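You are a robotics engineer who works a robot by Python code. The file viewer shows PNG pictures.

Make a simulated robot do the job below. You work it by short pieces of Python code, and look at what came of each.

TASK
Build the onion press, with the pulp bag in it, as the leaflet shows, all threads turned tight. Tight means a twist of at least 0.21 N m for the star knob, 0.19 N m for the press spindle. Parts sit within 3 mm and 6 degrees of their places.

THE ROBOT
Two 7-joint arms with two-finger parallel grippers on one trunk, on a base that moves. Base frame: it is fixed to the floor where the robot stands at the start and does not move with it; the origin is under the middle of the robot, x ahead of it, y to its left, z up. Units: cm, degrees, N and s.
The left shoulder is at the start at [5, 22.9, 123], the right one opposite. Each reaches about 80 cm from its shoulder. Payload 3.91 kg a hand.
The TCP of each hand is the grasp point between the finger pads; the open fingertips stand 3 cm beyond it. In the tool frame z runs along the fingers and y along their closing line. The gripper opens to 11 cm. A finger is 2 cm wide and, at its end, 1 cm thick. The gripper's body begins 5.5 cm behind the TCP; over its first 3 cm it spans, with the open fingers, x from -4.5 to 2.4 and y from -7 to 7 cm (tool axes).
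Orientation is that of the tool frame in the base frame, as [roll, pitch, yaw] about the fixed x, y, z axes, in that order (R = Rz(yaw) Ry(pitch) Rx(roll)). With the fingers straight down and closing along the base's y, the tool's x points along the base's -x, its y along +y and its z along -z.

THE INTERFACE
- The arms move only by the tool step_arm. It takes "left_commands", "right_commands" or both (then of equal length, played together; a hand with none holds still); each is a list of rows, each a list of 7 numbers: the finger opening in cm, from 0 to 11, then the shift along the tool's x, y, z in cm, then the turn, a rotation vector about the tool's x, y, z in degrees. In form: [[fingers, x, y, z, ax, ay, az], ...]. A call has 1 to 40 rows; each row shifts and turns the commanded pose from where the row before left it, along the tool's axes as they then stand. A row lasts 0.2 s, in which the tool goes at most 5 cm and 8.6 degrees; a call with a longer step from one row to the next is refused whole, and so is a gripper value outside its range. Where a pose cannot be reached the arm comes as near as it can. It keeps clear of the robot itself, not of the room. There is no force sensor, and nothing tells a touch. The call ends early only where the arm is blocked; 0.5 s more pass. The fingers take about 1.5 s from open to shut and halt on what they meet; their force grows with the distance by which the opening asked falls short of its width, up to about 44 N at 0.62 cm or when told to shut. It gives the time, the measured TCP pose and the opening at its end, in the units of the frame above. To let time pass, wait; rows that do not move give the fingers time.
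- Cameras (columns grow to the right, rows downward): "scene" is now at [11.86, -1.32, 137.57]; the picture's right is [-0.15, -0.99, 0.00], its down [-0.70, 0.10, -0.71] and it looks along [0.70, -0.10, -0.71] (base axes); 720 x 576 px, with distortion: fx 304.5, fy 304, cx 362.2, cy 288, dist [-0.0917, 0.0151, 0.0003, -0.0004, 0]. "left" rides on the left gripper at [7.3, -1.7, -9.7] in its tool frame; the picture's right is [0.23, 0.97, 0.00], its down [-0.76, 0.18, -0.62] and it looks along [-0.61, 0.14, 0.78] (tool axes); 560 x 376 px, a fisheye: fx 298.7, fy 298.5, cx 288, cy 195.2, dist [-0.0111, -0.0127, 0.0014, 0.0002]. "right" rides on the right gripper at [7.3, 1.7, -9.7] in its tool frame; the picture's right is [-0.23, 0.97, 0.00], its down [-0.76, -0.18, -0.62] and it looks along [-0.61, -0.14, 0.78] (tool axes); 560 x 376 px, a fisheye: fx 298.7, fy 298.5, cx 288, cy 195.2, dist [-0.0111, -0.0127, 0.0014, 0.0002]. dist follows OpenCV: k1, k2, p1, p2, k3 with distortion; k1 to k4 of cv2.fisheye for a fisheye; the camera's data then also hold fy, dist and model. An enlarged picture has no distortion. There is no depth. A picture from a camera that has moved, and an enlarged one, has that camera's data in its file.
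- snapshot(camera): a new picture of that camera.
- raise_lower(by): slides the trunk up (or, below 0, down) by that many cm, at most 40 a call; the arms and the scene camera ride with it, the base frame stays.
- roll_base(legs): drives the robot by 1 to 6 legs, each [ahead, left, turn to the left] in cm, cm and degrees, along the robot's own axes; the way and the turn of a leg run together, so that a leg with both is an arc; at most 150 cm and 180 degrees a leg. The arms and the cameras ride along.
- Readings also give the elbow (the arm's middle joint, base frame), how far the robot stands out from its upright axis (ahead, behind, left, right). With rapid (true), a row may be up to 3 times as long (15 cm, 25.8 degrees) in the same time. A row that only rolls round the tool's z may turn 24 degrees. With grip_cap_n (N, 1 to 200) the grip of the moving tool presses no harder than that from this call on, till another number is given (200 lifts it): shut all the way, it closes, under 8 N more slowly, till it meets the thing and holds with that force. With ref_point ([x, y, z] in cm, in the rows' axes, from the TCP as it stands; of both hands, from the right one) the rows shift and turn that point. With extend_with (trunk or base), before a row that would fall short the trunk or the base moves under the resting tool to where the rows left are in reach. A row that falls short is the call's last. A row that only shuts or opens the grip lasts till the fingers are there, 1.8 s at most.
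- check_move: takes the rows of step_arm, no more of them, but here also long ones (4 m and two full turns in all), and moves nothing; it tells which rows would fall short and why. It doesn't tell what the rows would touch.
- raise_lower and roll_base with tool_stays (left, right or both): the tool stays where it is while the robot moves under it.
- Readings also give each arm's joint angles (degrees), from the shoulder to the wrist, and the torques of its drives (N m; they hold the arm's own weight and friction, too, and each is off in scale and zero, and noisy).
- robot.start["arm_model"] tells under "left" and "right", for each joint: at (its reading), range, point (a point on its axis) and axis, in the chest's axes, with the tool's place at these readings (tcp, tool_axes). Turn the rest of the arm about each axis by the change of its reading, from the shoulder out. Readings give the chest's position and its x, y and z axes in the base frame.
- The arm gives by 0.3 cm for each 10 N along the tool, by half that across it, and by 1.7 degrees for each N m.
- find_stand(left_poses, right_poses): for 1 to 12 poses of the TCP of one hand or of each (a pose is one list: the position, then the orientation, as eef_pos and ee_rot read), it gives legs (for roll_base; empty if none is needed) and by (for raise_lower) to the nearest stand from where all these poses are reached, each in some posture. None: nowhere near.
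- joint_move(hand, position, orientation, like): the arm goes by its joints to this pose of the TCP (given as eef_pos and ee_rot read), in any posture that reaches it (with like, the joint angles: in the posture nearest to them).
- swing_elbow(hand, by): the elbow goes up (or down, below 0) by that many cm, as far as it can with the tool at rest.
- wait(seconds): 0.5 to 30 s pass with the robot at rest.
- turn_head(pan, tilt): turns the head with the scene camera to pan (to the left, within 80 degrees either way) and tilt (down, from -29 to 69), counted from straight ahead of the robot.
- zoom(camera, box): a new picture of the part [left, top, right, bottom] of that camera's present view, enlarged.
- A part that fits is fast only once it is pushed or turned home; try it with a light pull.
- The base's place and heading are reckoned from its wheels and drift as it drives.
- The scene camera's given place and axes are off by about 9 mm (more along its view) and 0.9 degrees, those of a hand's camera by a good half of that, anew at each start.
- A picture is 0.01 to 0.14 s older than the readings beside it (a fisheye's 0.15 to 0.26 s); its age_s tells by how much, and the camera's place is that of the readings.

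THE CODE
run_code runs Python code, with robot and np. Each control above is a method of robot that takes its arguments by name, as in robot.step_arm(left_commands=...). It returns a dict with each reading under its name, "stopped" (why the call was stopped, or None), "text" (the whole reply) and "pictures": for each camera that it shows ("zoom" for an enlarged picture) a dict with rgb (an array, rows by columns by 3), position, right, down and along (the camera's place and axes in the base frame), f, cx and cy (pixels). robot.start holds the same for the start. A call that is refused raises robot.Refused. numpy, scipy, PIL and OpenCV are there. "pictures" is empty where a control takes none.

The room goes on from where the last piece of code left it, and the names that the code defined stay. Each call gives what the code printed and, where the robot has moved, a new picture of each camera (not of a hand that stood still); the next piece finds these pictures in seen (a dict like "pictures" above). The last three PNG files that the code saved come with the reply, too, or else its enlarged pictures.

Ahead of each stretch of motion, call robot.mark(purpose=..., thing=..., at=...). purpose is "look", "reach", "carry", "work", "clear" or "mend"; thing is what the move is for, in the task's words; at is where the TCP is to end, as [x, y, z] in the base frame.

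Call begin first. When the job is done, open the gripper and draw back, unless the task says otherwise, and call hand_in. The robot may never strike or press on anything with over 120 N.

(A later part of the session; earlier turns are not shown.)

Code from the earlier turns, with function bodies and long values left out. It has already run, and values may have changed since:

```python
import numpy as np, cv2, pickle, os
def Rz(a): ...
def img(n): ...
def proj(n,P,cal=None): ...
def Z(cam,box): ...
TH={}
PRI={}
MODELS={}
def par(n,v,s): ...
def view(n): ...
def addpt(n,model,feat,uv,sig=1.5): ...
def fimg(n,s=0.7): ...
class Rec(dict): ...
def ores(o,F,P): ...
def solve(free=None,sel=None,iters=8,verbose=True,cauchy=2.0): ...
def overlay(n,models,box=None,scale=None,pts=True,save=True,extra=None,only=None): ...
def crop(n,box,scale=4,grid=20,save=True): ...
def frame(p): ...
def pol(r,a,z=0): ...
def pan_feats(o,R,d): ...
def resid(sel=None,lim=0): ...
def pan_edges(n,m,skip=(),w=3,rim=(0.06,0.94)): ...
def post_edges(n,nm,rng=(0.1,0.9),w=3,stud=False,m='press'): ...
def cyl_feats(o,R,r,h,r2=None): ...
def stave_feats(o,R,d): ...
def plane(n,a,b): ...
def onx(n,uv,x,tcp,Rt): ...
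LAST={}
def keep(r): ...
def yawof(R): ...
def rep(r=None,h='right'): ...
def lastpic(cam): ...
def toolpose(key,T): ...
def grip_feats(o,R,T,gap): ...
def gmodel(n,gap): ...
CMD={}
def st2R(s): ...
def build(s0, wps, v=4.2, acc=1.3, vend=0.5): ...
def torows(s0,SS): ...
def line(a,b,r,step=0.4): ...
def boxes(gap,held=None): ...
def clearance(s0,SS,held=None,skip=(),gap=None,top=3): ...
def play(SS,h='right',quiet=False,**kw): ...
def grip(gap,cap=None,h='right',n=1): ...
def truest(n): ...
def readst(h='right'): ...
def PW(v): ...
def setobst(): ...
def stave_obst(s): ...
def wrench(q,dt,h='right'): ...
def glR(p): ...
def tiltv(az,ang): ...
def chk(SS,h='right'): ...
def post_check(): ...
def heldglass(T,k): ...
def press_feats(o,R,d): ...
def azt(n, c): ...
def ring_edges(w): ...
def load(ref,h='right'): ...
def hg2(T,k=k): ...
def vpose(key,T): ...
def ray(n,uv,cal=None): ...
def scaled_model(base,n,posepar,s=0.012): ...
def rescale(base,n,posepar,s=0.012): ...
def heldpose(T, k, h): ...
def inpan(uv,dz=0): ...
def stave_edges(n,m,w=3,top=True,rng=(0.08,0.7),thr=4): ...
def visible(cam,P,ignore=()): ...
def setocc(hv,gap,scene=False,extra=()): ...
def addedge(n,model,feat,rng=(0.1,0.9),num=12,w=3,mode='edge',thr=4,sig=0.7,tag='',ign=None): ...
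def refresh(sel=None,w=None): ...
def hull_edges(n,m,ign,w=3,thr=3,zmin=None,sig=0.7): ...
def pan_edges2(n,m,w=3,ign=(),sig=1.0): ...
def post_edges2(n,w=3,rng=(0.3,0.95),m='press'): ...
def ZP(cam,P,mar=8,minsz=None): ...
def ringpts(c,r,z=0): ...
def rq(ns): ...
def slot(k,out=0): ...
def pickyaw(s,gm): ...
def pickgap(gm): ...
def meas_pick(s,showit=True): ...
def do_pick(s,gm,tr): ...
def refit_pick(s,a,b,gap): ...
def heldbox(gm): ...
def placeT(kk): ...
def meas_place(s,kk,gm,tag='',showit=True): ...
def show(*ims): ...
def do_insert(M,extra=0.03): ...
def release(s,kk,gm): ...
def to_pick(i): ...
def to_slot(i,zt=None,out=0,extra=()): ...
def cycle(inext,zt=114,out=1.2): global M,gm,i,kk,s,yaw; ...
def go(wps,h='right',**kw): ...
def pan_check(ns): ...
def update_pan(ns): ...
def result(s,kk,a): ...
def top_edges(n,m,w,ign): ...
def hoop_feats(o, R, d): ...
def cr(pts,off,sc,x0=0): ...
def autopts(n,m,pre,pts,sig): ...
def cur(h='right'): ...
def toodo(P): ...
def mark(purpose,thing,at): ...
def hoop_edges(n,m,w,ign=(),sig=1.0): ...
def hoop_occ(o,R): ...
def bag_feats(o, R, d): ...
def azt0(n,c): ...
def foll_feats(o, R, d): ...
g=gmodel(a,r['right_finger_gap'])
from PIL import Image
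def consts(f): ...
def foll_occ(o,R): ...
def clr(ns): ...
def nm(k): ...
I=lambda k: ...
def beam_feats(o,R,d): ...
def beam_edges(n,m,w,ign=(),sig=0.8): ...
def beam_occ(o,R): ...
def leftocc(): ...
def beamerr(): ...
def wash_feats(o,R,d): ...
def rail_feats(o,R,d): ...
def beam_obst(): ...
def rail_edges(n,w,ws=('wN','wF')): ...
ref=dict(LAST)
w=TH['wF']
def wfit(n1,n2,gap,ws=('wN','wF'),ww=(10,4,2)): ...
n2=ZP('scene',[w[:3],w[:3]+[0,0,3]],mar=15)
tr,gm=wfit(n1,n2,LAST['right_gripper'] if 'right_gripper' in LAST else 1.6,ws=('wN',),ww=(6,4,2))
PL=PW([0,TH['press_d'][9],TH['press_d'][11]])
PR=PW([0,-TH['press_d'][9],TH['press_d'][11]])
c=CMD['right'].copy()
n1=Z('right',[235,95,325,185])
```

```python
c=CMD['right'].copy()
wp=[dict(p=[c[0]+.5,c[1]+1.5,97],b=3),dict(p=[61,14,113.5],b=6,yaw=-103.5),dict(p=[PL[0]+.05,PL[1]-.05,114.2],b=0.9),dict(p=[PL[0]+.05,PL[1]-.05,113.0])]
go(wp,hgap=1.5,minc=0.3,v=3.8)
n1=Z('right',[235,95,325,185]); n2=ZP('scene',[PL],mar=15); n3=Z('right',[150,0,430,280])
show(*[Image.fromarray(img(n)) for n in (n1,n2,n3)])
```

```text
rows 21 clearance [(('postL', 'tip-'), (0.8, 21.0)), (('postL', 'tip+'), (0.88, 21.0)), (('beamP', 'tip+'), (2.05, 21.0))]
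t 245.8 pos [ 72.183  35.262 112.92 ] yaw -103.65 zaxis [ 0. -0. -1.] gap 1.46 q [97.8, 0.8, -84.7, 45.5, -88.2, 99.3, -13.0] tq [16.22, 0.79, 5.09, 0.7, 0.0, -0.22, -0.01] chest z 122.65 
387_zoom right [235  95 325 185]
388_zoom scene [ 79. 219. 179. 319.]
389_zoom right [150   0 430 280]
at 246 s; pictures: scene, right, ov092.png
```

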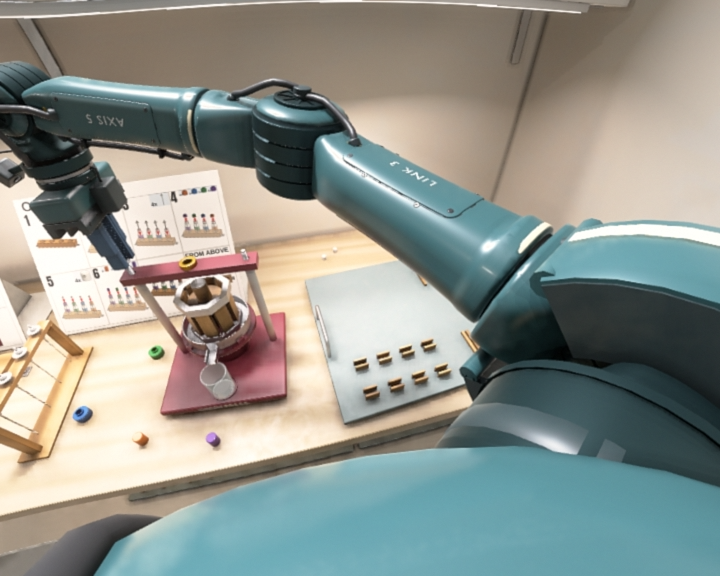

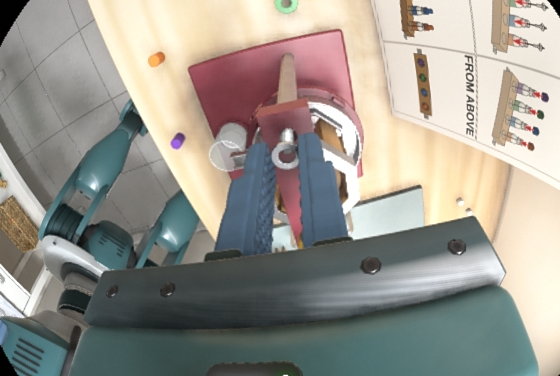

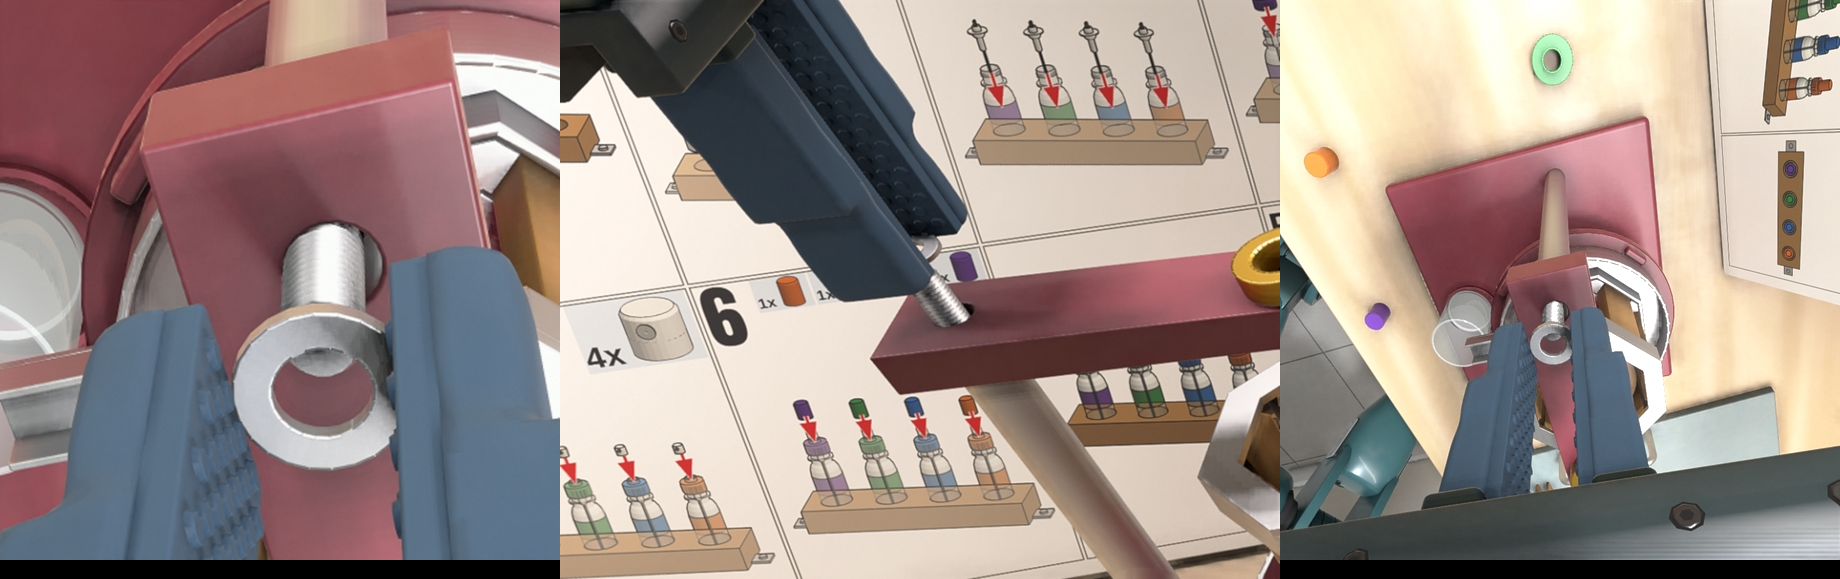

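```python
print(MODELS['press'](TH)['studLa'], MODELS['press'](TH)['topL'])
def studfit(n1,n2,n3,side,key,gap,ws=(8,4,2),init=None,show_=True):
    hv=view(n1); sv=view(n2); PRI[hv][1][:]=[.1]*6; gm=gmodel(n1,gap)
    if key not in TH: par(key,init if init is not None else [0,0,2.75,0,0,0],[.2,.05,.1,.01,1,8])
    m='m_'+key+hv; MODELS[m]=lambda T,k=hv: wash_feats(*heldpose(T,k,key),T['wash_d'])
    for w in ws:
        clr([n1,n2,n3]); o,R=heldpose(TH,hv,key); N=[]
        wo=[('wash',o,R@Rz(a),(.44,-.3,-.17),(.8,.3,0)) for a in range(0,360,30)]
        ex=beam_occ(*frame(TH['beam1']))+hoop_occ(*frame(TH['hoop1']))+foll_occ(*frame(TH['foll1']))+wo
        for n in (n1,n3,n2):
            setocc(hv,gap,scene=n==n2,extra=ex); w_=w*2 if n==n1 else min(w,5); sg=1.6 if n==n1 else 0.8
            a=beam_edges(n,'beam1',w_,ign=('beam',),sig=sg)+post_edges2(n,w_)
            for s in 'ab': a+=addedge(n,'press','stud'+side+s,(0.55,0.95),8,w_,'edge',4,sg,ign=('stud','studL','studR','post','postL','postR'))
            if n==n3: a+=hoop_edges(n,'hoop1',w_,('hoop',))
            b=0
            if n!=n3: b=addedge(n,m,'ot',(0,1),30,min(w_,6),'edge',4,sg*1.3,ign=('wash',))+addedge(n,m,'it',(0,1),20,min(w_,6),'edge',4,sg*1.5,ign=('wash',))
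            if n==n2: 
                for k in ('tipp','nep','fep'): b+=addedge(n,gm,k,(0.1,0.9),8,3,'edge',3,1.,ign=('f+','f-','t+','t-'))
            N.append((a,b))
        solve(free=[hv,sv,'beam1',key],verbose=False,iters=4)
    o,R=heldpose(TH,hv,key); Ps=PL if side=='L' else PR; e=o-R[:,2]*.16-Ps
    print(N,'h',TH[key],'err',e,'axis',R[:,2],'beam1',TH['beam1']); tr=truest(n1); print('true',tr,'cmd',CMD['right'])
    if show_:
        u=proj(n2,Ps[None])[0]
        show(overlay(n1,[m,'beam1','press'],save=False),overlay(n2,[m,'beam1','press',gm],box=[u[0]-130,u[1]-130,u[0]+130,u[1]+130],save=False))
    return e,tr
e,tr=studfit(n1,n2,n3,'L','h_w1',1.46)
```

```text
('sil', array([ 72.037,  35.468, 106.564]), array([ 72.037,  35.468, 109.415]), np.float64(0.39), 1) ('pt', array([ 72.037,  35.468, 109.415]))
[(18, 35), (57, 0), (71, 18)] h [-0.019  0.011  2.744 -0.    -0.003  2.611] err [-0.01  -0.04   0.637] axis [-0.011 -0.044  0.999] beam1 [ 70.01   26.825 107.918 -13.694  -0.209  -0.012]
true [  72.02    35.443  112.956 -103.738   -0.02     0.014] cmd [  72.087   35.418  113.    -103.5      0.       0.       0.   ]
at 246 s; pictures: ov093.png
```

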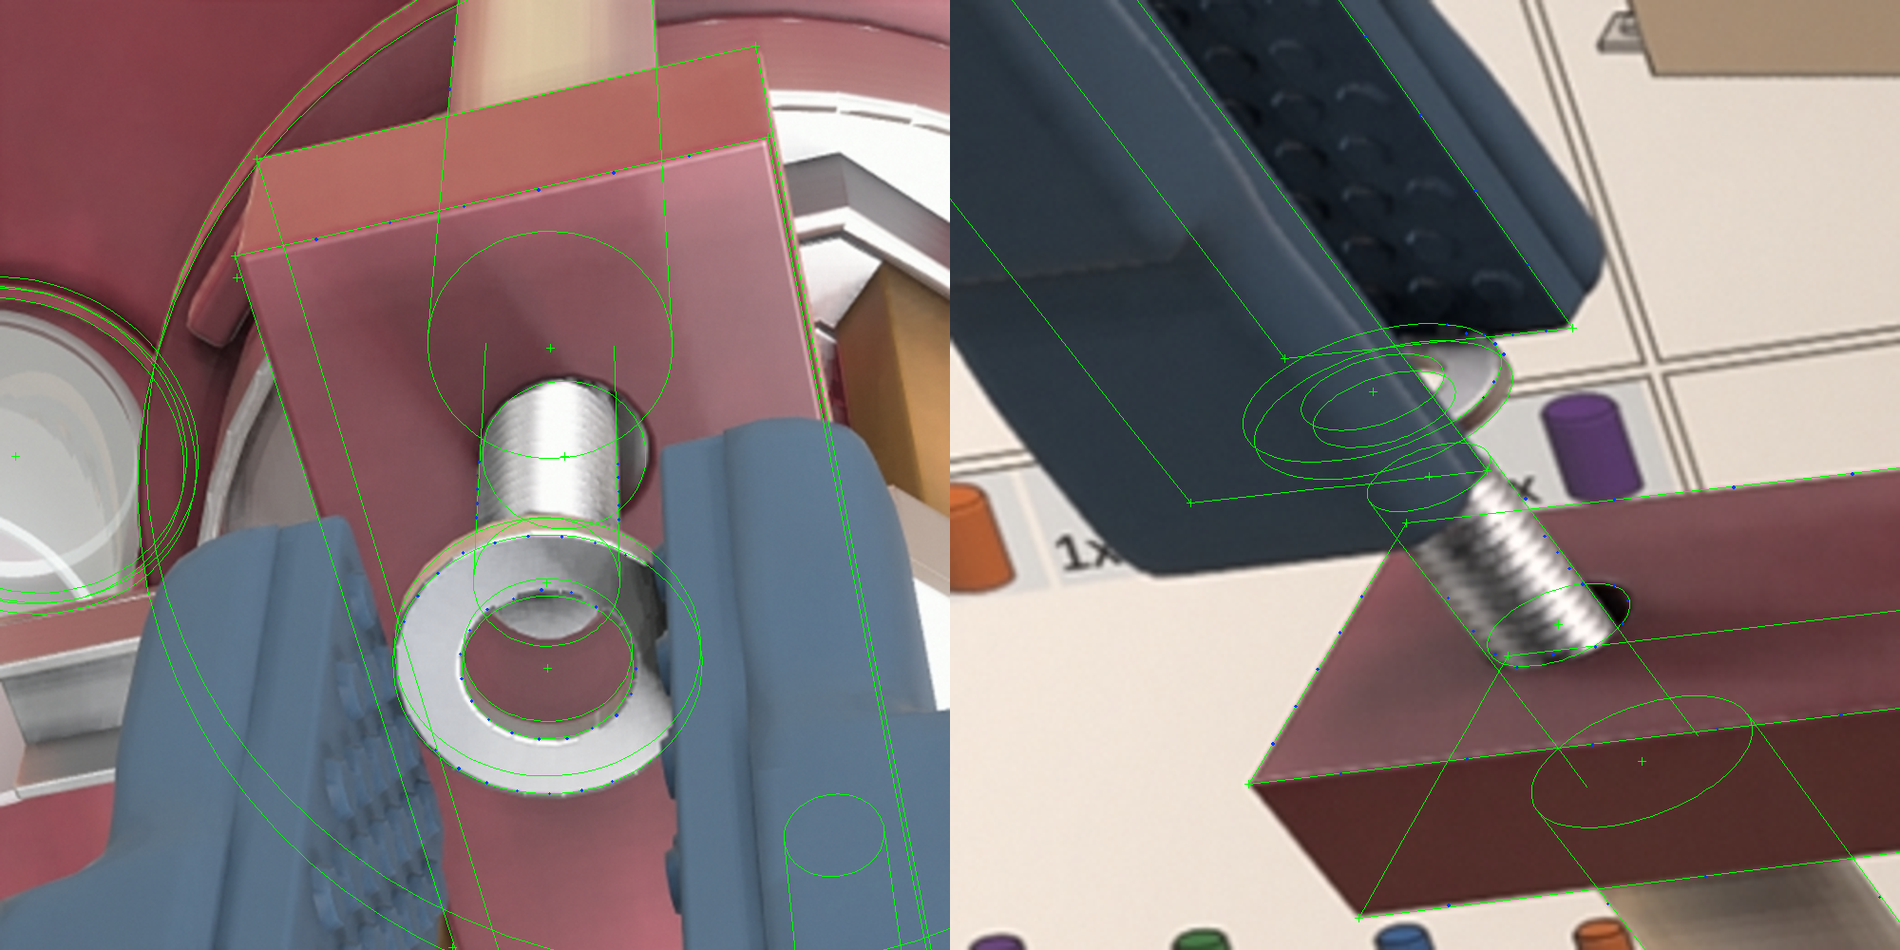

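```python
ref=dict(LAST); c=CMD['right'].copy(); p0=c[:3]-[e[0],e[1],0]
go([dict(p=p0+[0,0,-0.3],b=.1),dict(p=p0+[0,0,-1.15])],v=0.4,check=False,settle=0); print(load(ref))
n1=Z('right',[235,95,325,185]); n2=ZP('scene',[PL],mar=15)
show(*[Image.fromarray(img(n)) for n in (n1,n2)])
```

```text
t 246.9 pos [ 72.093  35.452 111.78 ] yaw -103.65 zaxis [ 0. -0. -1.] gap 1.46 q [96.7, 1.2, -85.1, 46.4, -88.6, 98.3, -12.6] tq [16.6, 0.74, 5.05, 0.68, 0.0, -0.18, -0.03] chest z 122.64 
[-0.586 -0.303 -0.737  0.165 -0.106 -0.019]
392_zoom right [235  95 325 185]
393_zoom scene [ 77. 216. 177. 316.]
at 247 s; pictures: scene, right, ov094.png
```

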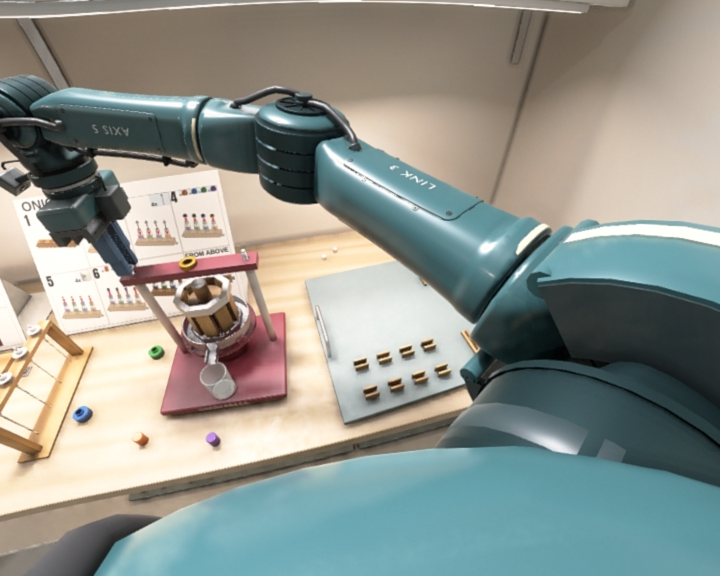

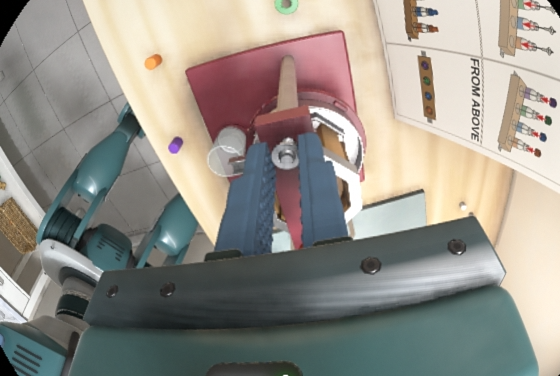

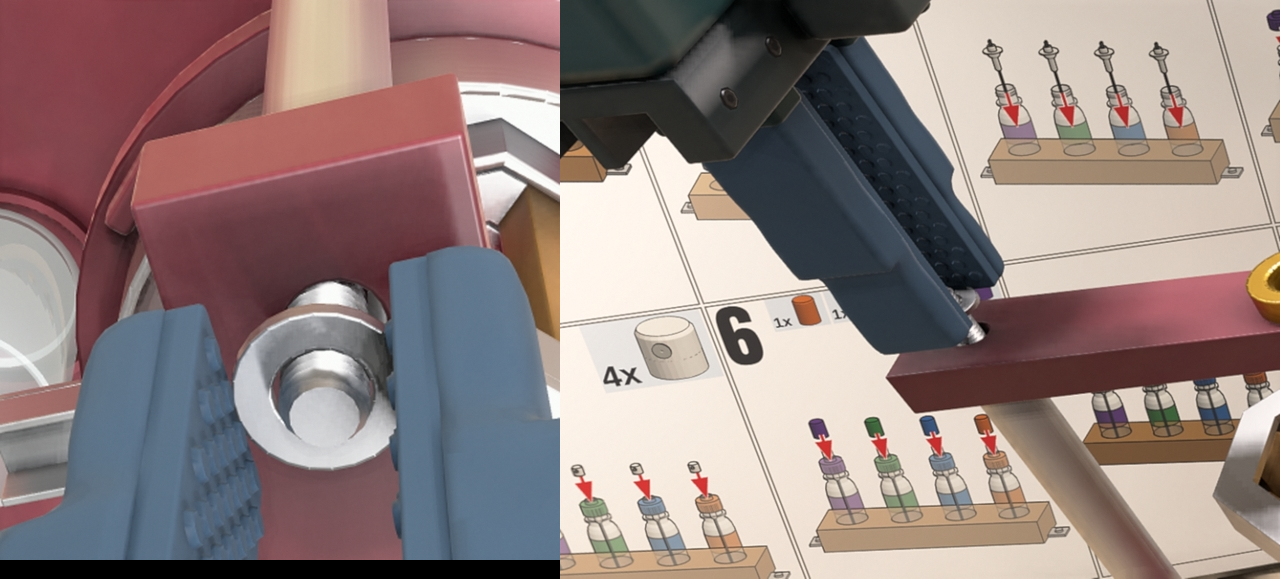

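```python
go([dict(p=p0+[0,0,-1.95])],v=0.5,check=False,settle=0); print(load(ref))
c=CMD['right'].copy(); w=TH['wN']
mark('clear','washer',[c[0],c[1],114])
grip(2.7)
mark('reach','washer',[w[0],w[1],90])
wp=[dict(p=[c[0],c[1],114.0],b=1.2),dict(p=[61,17,113],b=6),dict(p=[w[0]+.5,w[1]+3,97],yaw=-96.3,b=3),dict(p=[w[0]+.12,w[1]+.08,90.95])]
go(wp,minc=0.1)
n1=Z('right',[235,95,325,185]); n2=ZP('scene',[w[:3],w[:3]+[0,0,3]],mar=15); nb=ZP('scene',[PL],mar=15)
tr,gm=wfit(n1,n2,2.65,ws=('wN',))
show(overlay(n1,['wN','rail',gm],save=False),overlay(n2,['wN','rail',gm],box=[250,230,490,470],save=False)); show(crop(nb,[240,180,480,400],scale=3,grid=0,save=False))
```

```text
t 247.7 pos [ 72.043  35.402 111.08 ] yaw -103.65 zaxis [ 0. -0. -1.] gap 1.46 q [96.0, 1.5, -85.4, 47.1, -88.9, 97.5, -12.3] tq [16.27, 0.63, 5.09, 0.71, -0.05, -0.2, -0.04] chest z 122.64 
[-0.694 -0.516 -0.172  0.132 -0.114 -0.03 ]
t 248.3 pos [ 72.053  35.402 111.07 ] yaw -103.65 zaxis [ 0. -0. -1.] gap 2.64 q [96.0, 1.5, -85.4, 47.1, -88.9, 97.5, -12.3] tq [16.54, 0.27, 5.12, 0.4, -0.01, -0.14, -0.04] chest z 122.64 
rows 22 clearance [(('beamP', 'tip-'), (0.11, 0.0)), (('beamP', 'tip+'), (0.15, 0.0)), (('postL', 'tip-'), (0.97, 1.0))]
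t 253.2 pos [ 47.594 -17.754  91.09 ] yaw -96.45 zaxis [ 0.002 -0.    -1.   ] gap 2.64 q [71.7, 116.1, -107.8, 132.2, -108.5, 59.5, -45.6] tq [-0.5, 3.36, 4.68, 2.22, -0.09, -0.23, -0.02] chest z 122.67 
399_zoom right [235  95 325 185]
400_zoom scene [432. 298. 532. 398.]
401_zoom scene [ 77. 216. 177. 316.]
true [ 47.506 -17.805  91.161 -96.434   0.03    0.   ] tips [88.222 88.221 88.222 88.221]
at 253 s; pictures: scene, right, ov095.png, ov096.png
```

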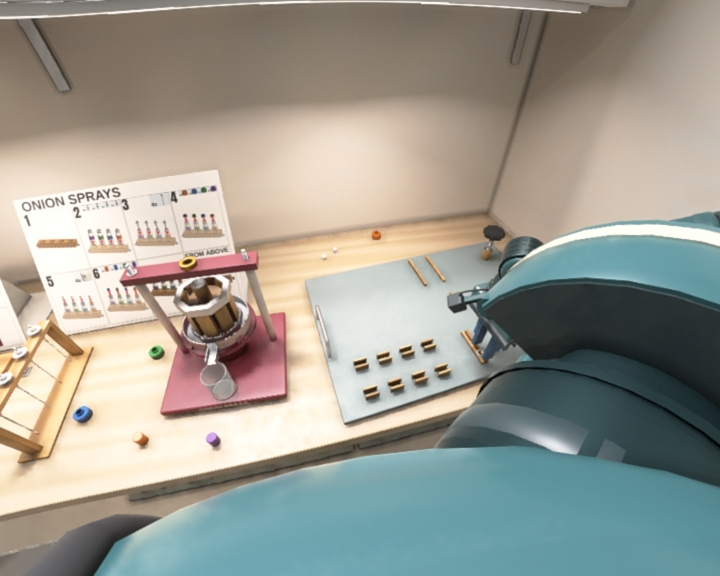

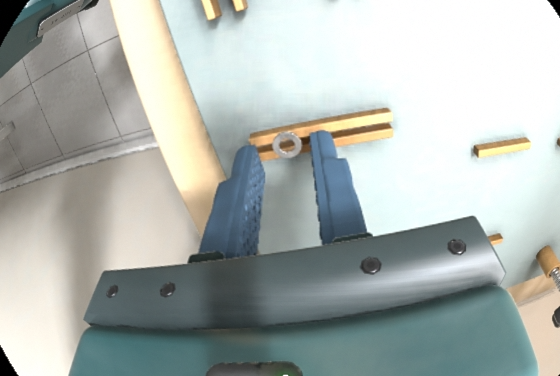

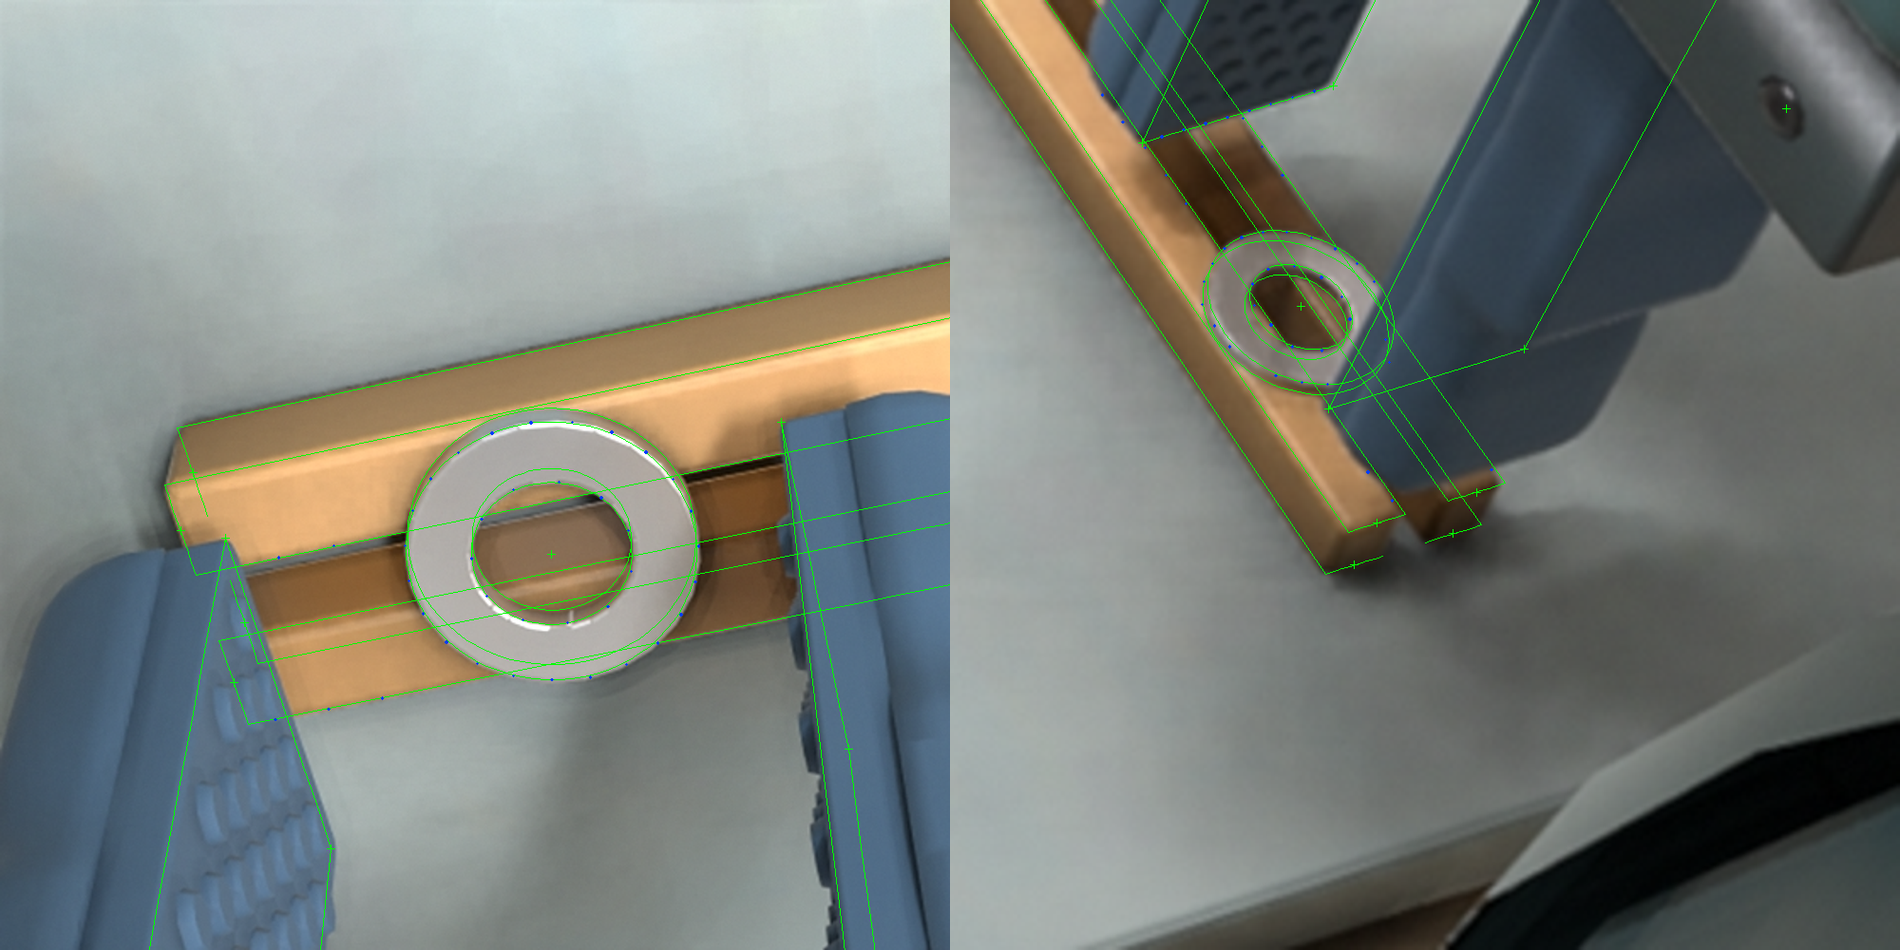

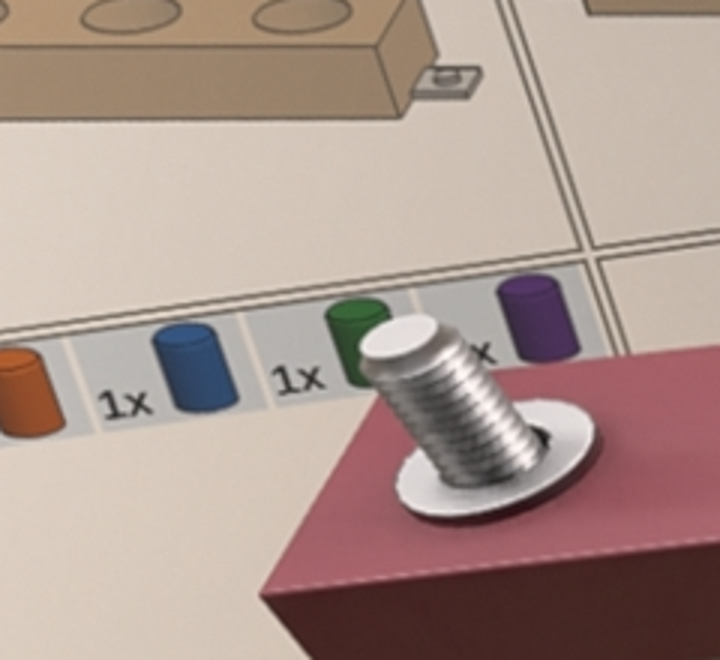

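```python
ref=dict(LAST); c=CMD['right'].copy()
tgt=np.array([c[0]+w[0]-tr[0],c[1]+w[1]-tr[1],89.74])
go([dict(p=tgt)],v=0.5,check=False,settle=1,tol=0.6); ld=load(ref); print(ld)
n1=Z('right',[235,95,325,185]); n2=ZP('scene',[w[:3],w[:3]+[0,0,3]],mar=15)
tr,gm=wfit(n1,n2,2.65,ws=('wN',))
show(overlay(n1,['wN','rail',gm],save=False),overlay(n2,['wN','rail',gm],box=[250,230,490,470],save=False))
```

```text
t 254.2 pos [ 47.754 -17.795  89.94 ] yaw -96.45 zaxis [-0.    -0.002 -1.   ] gap 2.64 q [71.1, 114.5, -109.5, 131.0, -110.0, 57.6, -44.4] tq [-0.74, 2.58, 4.19, 1.87, 0.18, -0.46, -0.09] chest z 122.68 
[-2.186  1.021  3.948 -0.605 -0.36  -0.083]
404_zoom right [235  95 325 185]
405_zoom scene [432. 298. 532. 398.]
true [ 47.606 -17.868  89.993 -96.414  -0.012  -0.053] tips [87.055 87.055 87.052 87.052]
at 254 s; pictures: scene, right, ov097.png
```

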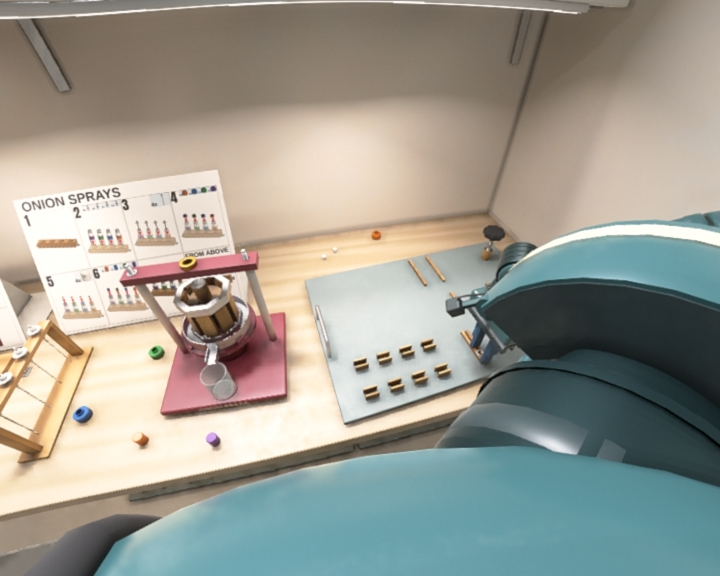

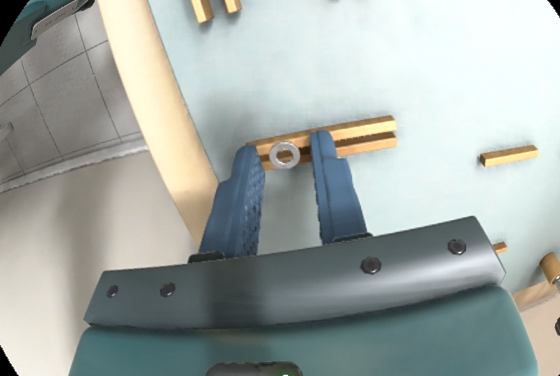

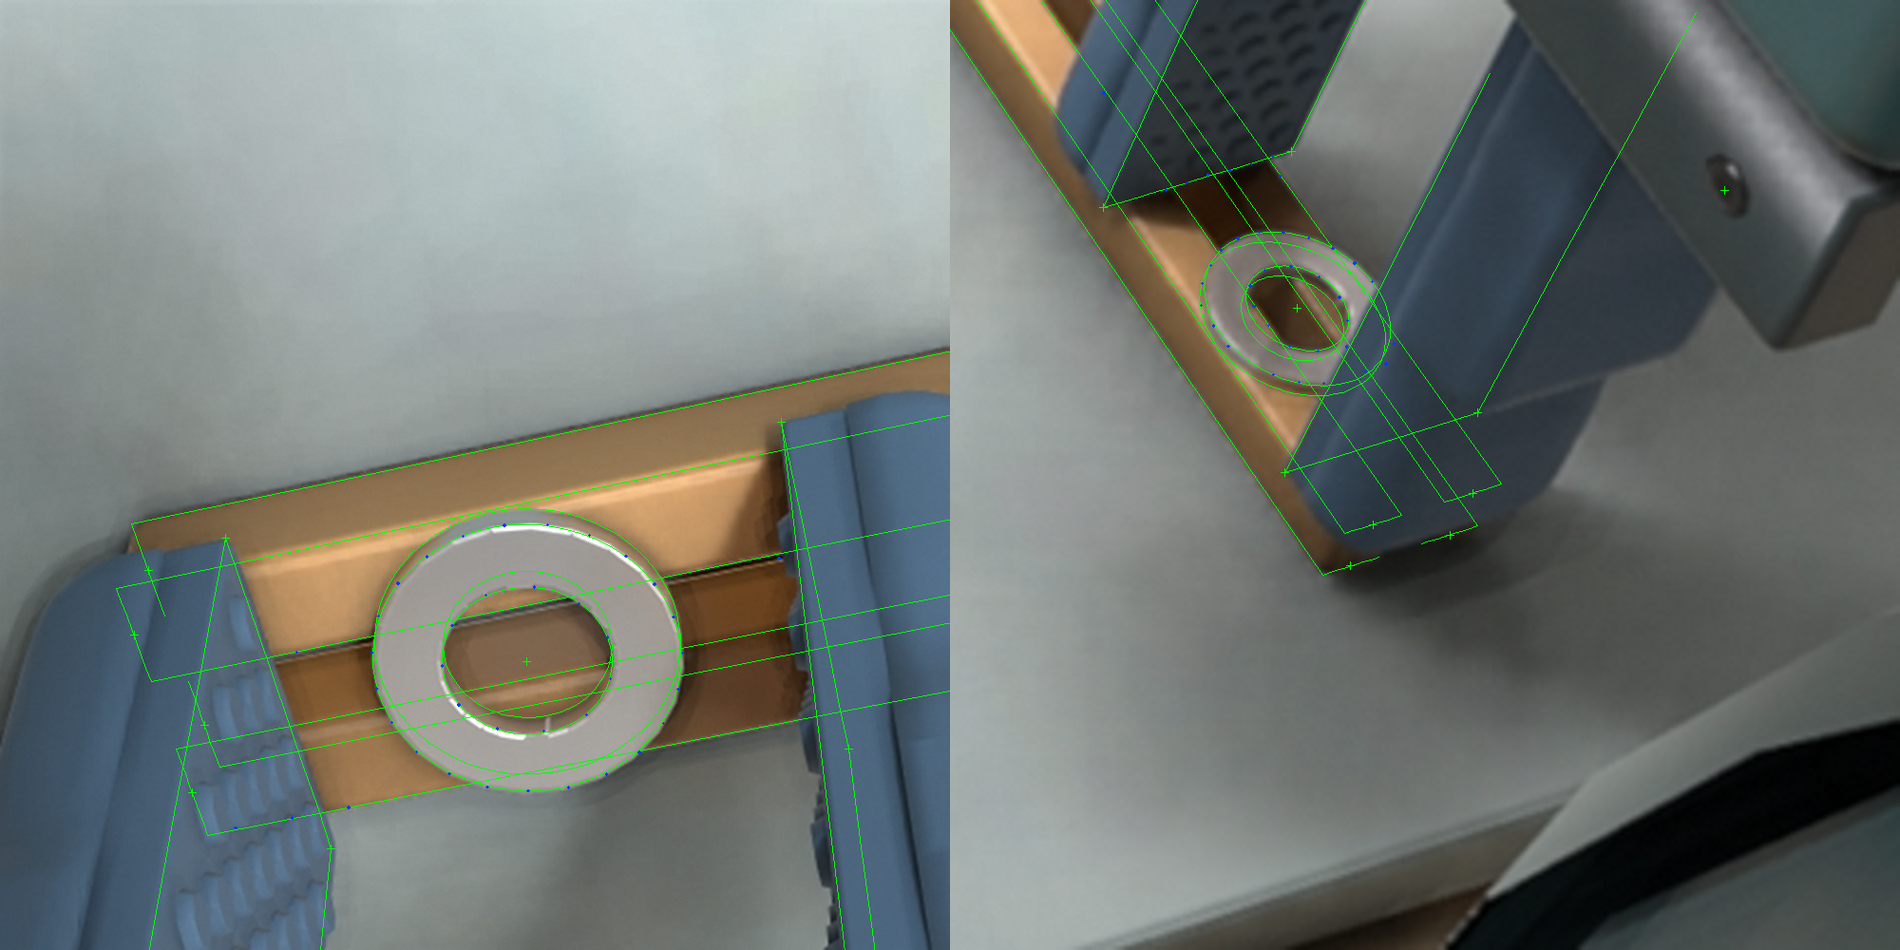

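```python
r=grip(0,cap=12)
gk=[k for k in LAST if 'right' in k and ('grip' in k or 'open' in k)]; print(gk,[LAST[k] for k in gk])
g=float(LAST[gk[0]])
assert 1.3<g<1.65
mark('carry','washer',[PR[0],PR[1],110.9])
c=CMD['right'].copy()
go([dict(p=c[:3]+[0,0,1.6])],v=1.0,check=False,settle=0)
assert 1.3<float(LAST[gk[0]])<1.65
wp=[dict(p=[c[0]+.5,c[1]+1.5,97],b=3),dict(p=[61,6,113],b=5,yaw=-103.5),dict(p=[PR[0]+.07,PR[1]-.03,114.2],b=0.9),dict(p=[PR[0]+.07,PR[1]-.03,113.0])]
go(wp,hgap=1.5,minc=0.3,v=3.8)
n1=Z('right',[235,95,325,185]); n2=ZP('scene',[PR],mar=15); n3=Z('right',[150,0,430,280])
e,tr=studfit(n1,n2,n3,'R','h_w2',1.46)
```

```text
t 255.6 pos [ 47.744 -17.745  89.94 ] yaw -96.35 zaxis [ 0. -0. -1.] gap 1.51 q [71.1, 114.5, -109.5, 131.1, -110.0, 57.6, -44.5] tq [-0.31, 2.75, 4.22, 2.0, 0.04, -0.29, -0.07] chest z 122.67 
[] []
Traceback (most recent call last):
  File "code122", line 3, in <module>
    g=float(LAST[gk[0]])
                 ~~^^^
IndexError: list index out of range
at 256 s; pictures: scene, right
```

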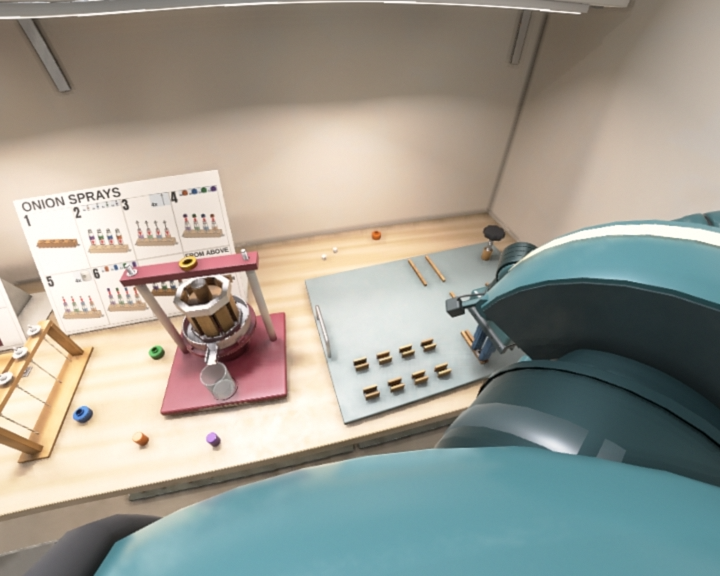

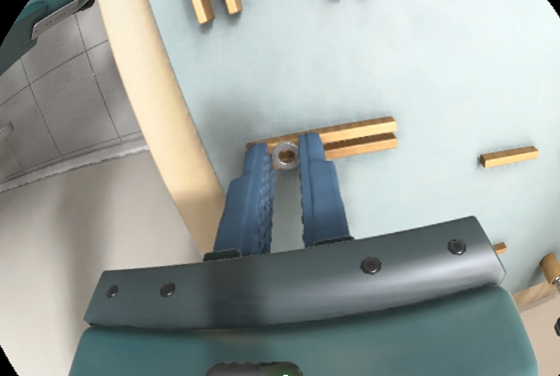

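```python
print([k for k in LAST if k!='pictures'])
gapnow=lambda: float(readst()[6])
print(gapnow()); assert 1.3<gapnow()<1.65
mark('carry','washer',[PR[0],PR[1],110.9])
c=CMD['right'].copy()
go([dict(p=c[:3]+[0,0,1.6])],v=1.0,check=False,settle=0)
assert 1.3<gapnow()<1.65
wp=[dict(p=[c[0]+.5,c[1]+1.5,97],b=3),dict(p=[61,6,113],b=5,yaw=-103.5),dict(p=[PR[0]+.07,PR[1]-.03,114.2],b=0.9),dict(p=[PR[0]+.07,PR[1]-.03,113.0])]
go(wp,hgap=1.5,minc=0.3,v=3.8)
n1=Z('right',[235,95,325,185]); n2=ZP('scene',[PR],mar=15); n3=Z('right',[150,0,430,280])
e,tr=studfit(n1,n2,n3,'R','h_w2',1.48)
```

```text
['stopped', 'text', 'time', 'left_eef_pos', 'left_ee_rot', 'left_finger_gap', 'left_joint angles', 'left_joint torques', 'left_elbow', 'right_eef_pos', 'right_ee_rot', 'right_finger_gap', 'right_joint angles', 'right_joint torques', 'right_elbow', 'trunk travel left (down, up)', 'robot x, y, heading', 'stands out', 'chest position', 'chest axes', 'head pan, tilt', "right joints allow a turn about the tool's z of"]
Traceback (most recent call last):
  File "code123", line 3, in <module>
    print(gapnow()); assert 1.3<gapnow()<1.65
          ~~~~~~^^
  File "code123", line 2, in <lambda>
    gapnow=lambda: float(readst()[6])
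                         ~~~~~~~~^^^
IndexError: index 6 is out of bounds for axis 0 with size 6
at 256 s; pictures: none, as the robot has not moved
```

```python
gapnow=lambda: float(LAST['right_finger_gap'])
print(gapnow()); assert 1.3<gapnow()<1.65
mark('carry','washer',[PR[0],PR[1],110.9])
c=CMD['right'].copy()
go([dict(p=c[:3]+[0,0,1.6])],v=1.0,check=False,settle=0)
assert 1.3<gapnow()<1.65
wp=[dict(p=[c[0]+.5,c[1]+1.5,97],b=3),dict(p=[61,6,113],b=5,yaw=-103.5),dict(p=[PR[0]+.07,PR[1]-.03,114.2],b=0.9),dict(p=[PR[0]+.07,PR[1]-.03,113.0])]
go(wp,hgap=1.5,minc=0.3,v=3.8)
n1=Z('right',[235,95,325,185]); n2=ZP('scene',[PR],mar=15); n3=Z('right',[150,0,430,280])
e,tr=studfit(n1,n2,n3,'R','h_w2',1.48)
```

```text
1.51
t 256.5 pos [ 47.694 -17.824  91.41 ] yaw -96.35 zaxis [ 0. -0. -1.] gap 1.51 q [71.1, 116.4, -106.6, 132.5, -107.9, 59.9, -45.8] tq [0.13, 3.08, 4.59, 1.6, 0.0, -0.22, -0.06] chest z 122.67 
rows 17 clearance [(('postR', 'tip-'), (0.79, 17.0)), (('postR', 'tip+'), (0.89, 17.0)), (('beamP', 'tip+'), (2.05, 17.0))]
t 260.4 pos [ 67.898  18.243 113.04 ] yaw -103.55 zaxis [-0.001 -0.003 -1.   ] gap 1.43 q [95.8, 37.1, -82.5, 92.8, -84.9, 100.9, -2.0] tq [13.39, -0.02, 7.1, 0.37, -0.02, -0.19, -0.02] chest z 123.52 
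412_zoom right [235  95 325 185]
413_zoom scene [193. 201. 293. 301.]
414_zoom right [150   0 430 280]
[(8, 37), (59, 0), (69, 9)] h [ 0.038  0.024  2.771 -0.     0.043 -0.089] err [-0.117  0.035  0.695] axis [-0.003  0.007  1.   ] beam1 [ 69.994  26.824 107.928 -13.772  -0.23    0.065]
true [  67.759   18.364  113.041 -103.577   -0.326   -0.158] cmd [  67.986   18.313  113.    -103.5      0.       0.       0.   ]
at 260 s; pictures: scene, right, ov098.png
```

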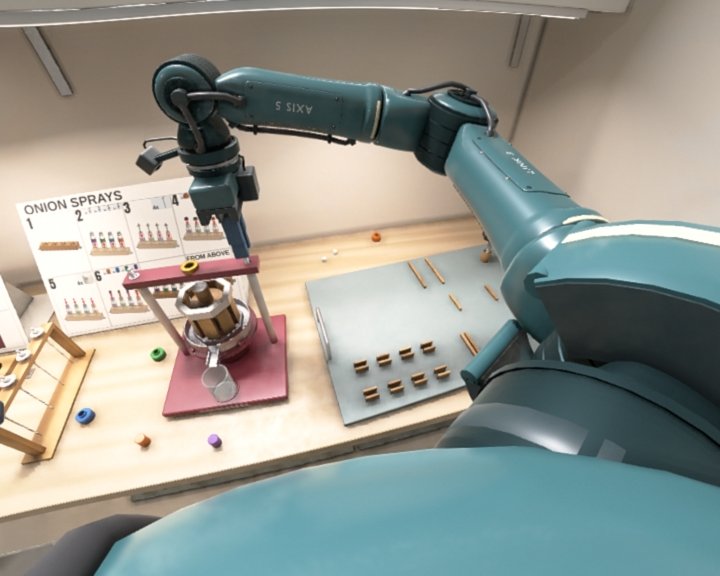

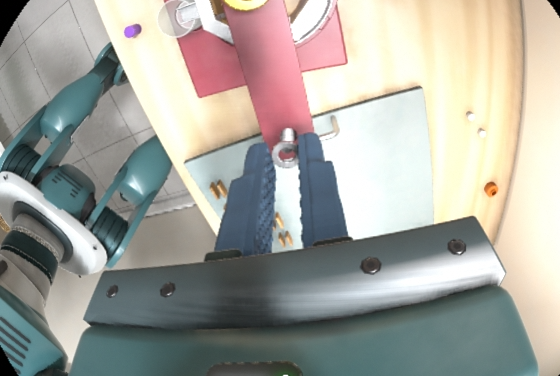

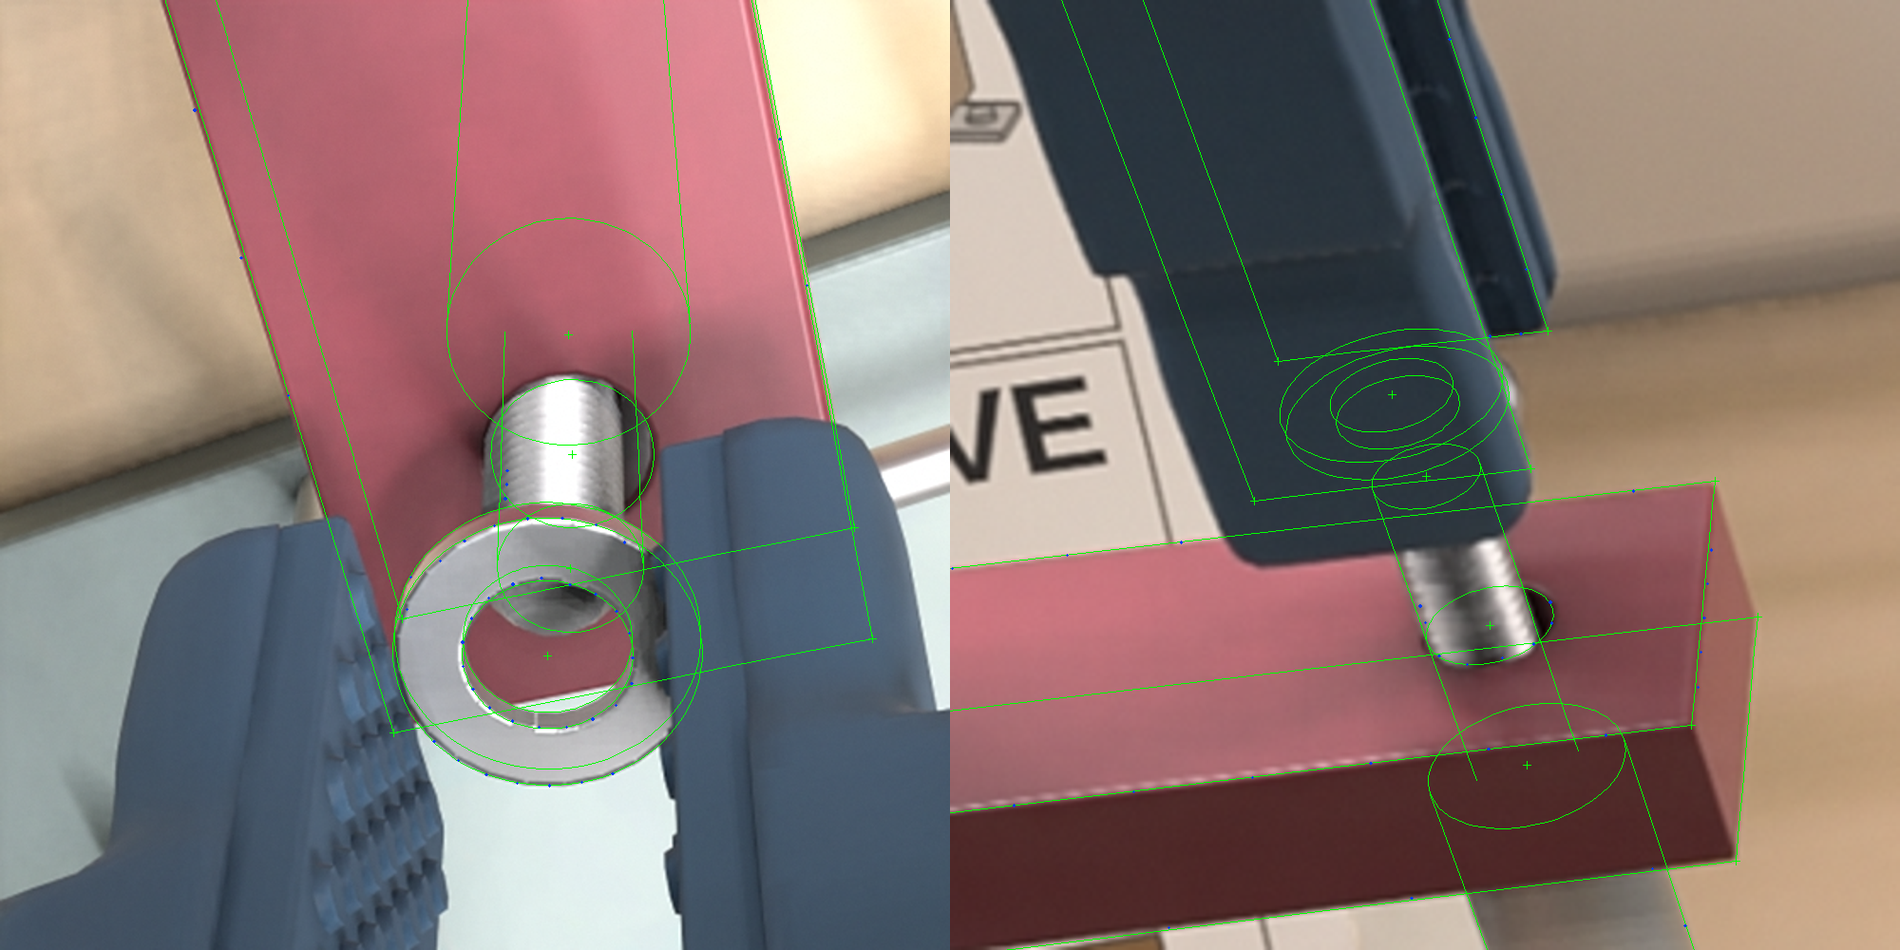

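```python
hv=view(n1)
s=560/950
print(proj(n1,np.array([PR-[0,0,.8]])))
MODELS['studpt']=lambda T:{'R':('pt',PR-[0,0,.8]),'L':('pt',PL-[0,0,.8])}
u=proj(n1,np.array([PR-[0,0,.8]]))[0]
clr([n1,n2,n3]); addpt(n1,'studpt','R',(554*s,u[1]),0.5)
solve(free=[hv],verbose=False,iters=3)
e,tr=studfit(n1,n2,n3,'R','h_w2',1.45,ws=(3,3,2))
```

```text
[[335.734 292.703]]
[(15, 36), (68, 0), (72, 9)] h [ 0.037  0.024  2.771 -0.     0.046 -0.095] err [-0.022  0.009  0.699] axis [-0.001  0.007  1.   ] beam1 [ 70.024  26.819 107.909 -13.593  -0.138  -0.012]
true [  67.862   18.337  113.044 -103.258   -0.29    -0.014] cmd [  67.986   18.313  113.    -103.5      0.       0.       0.   ]
at 260 s; pictures: ov099.png
```

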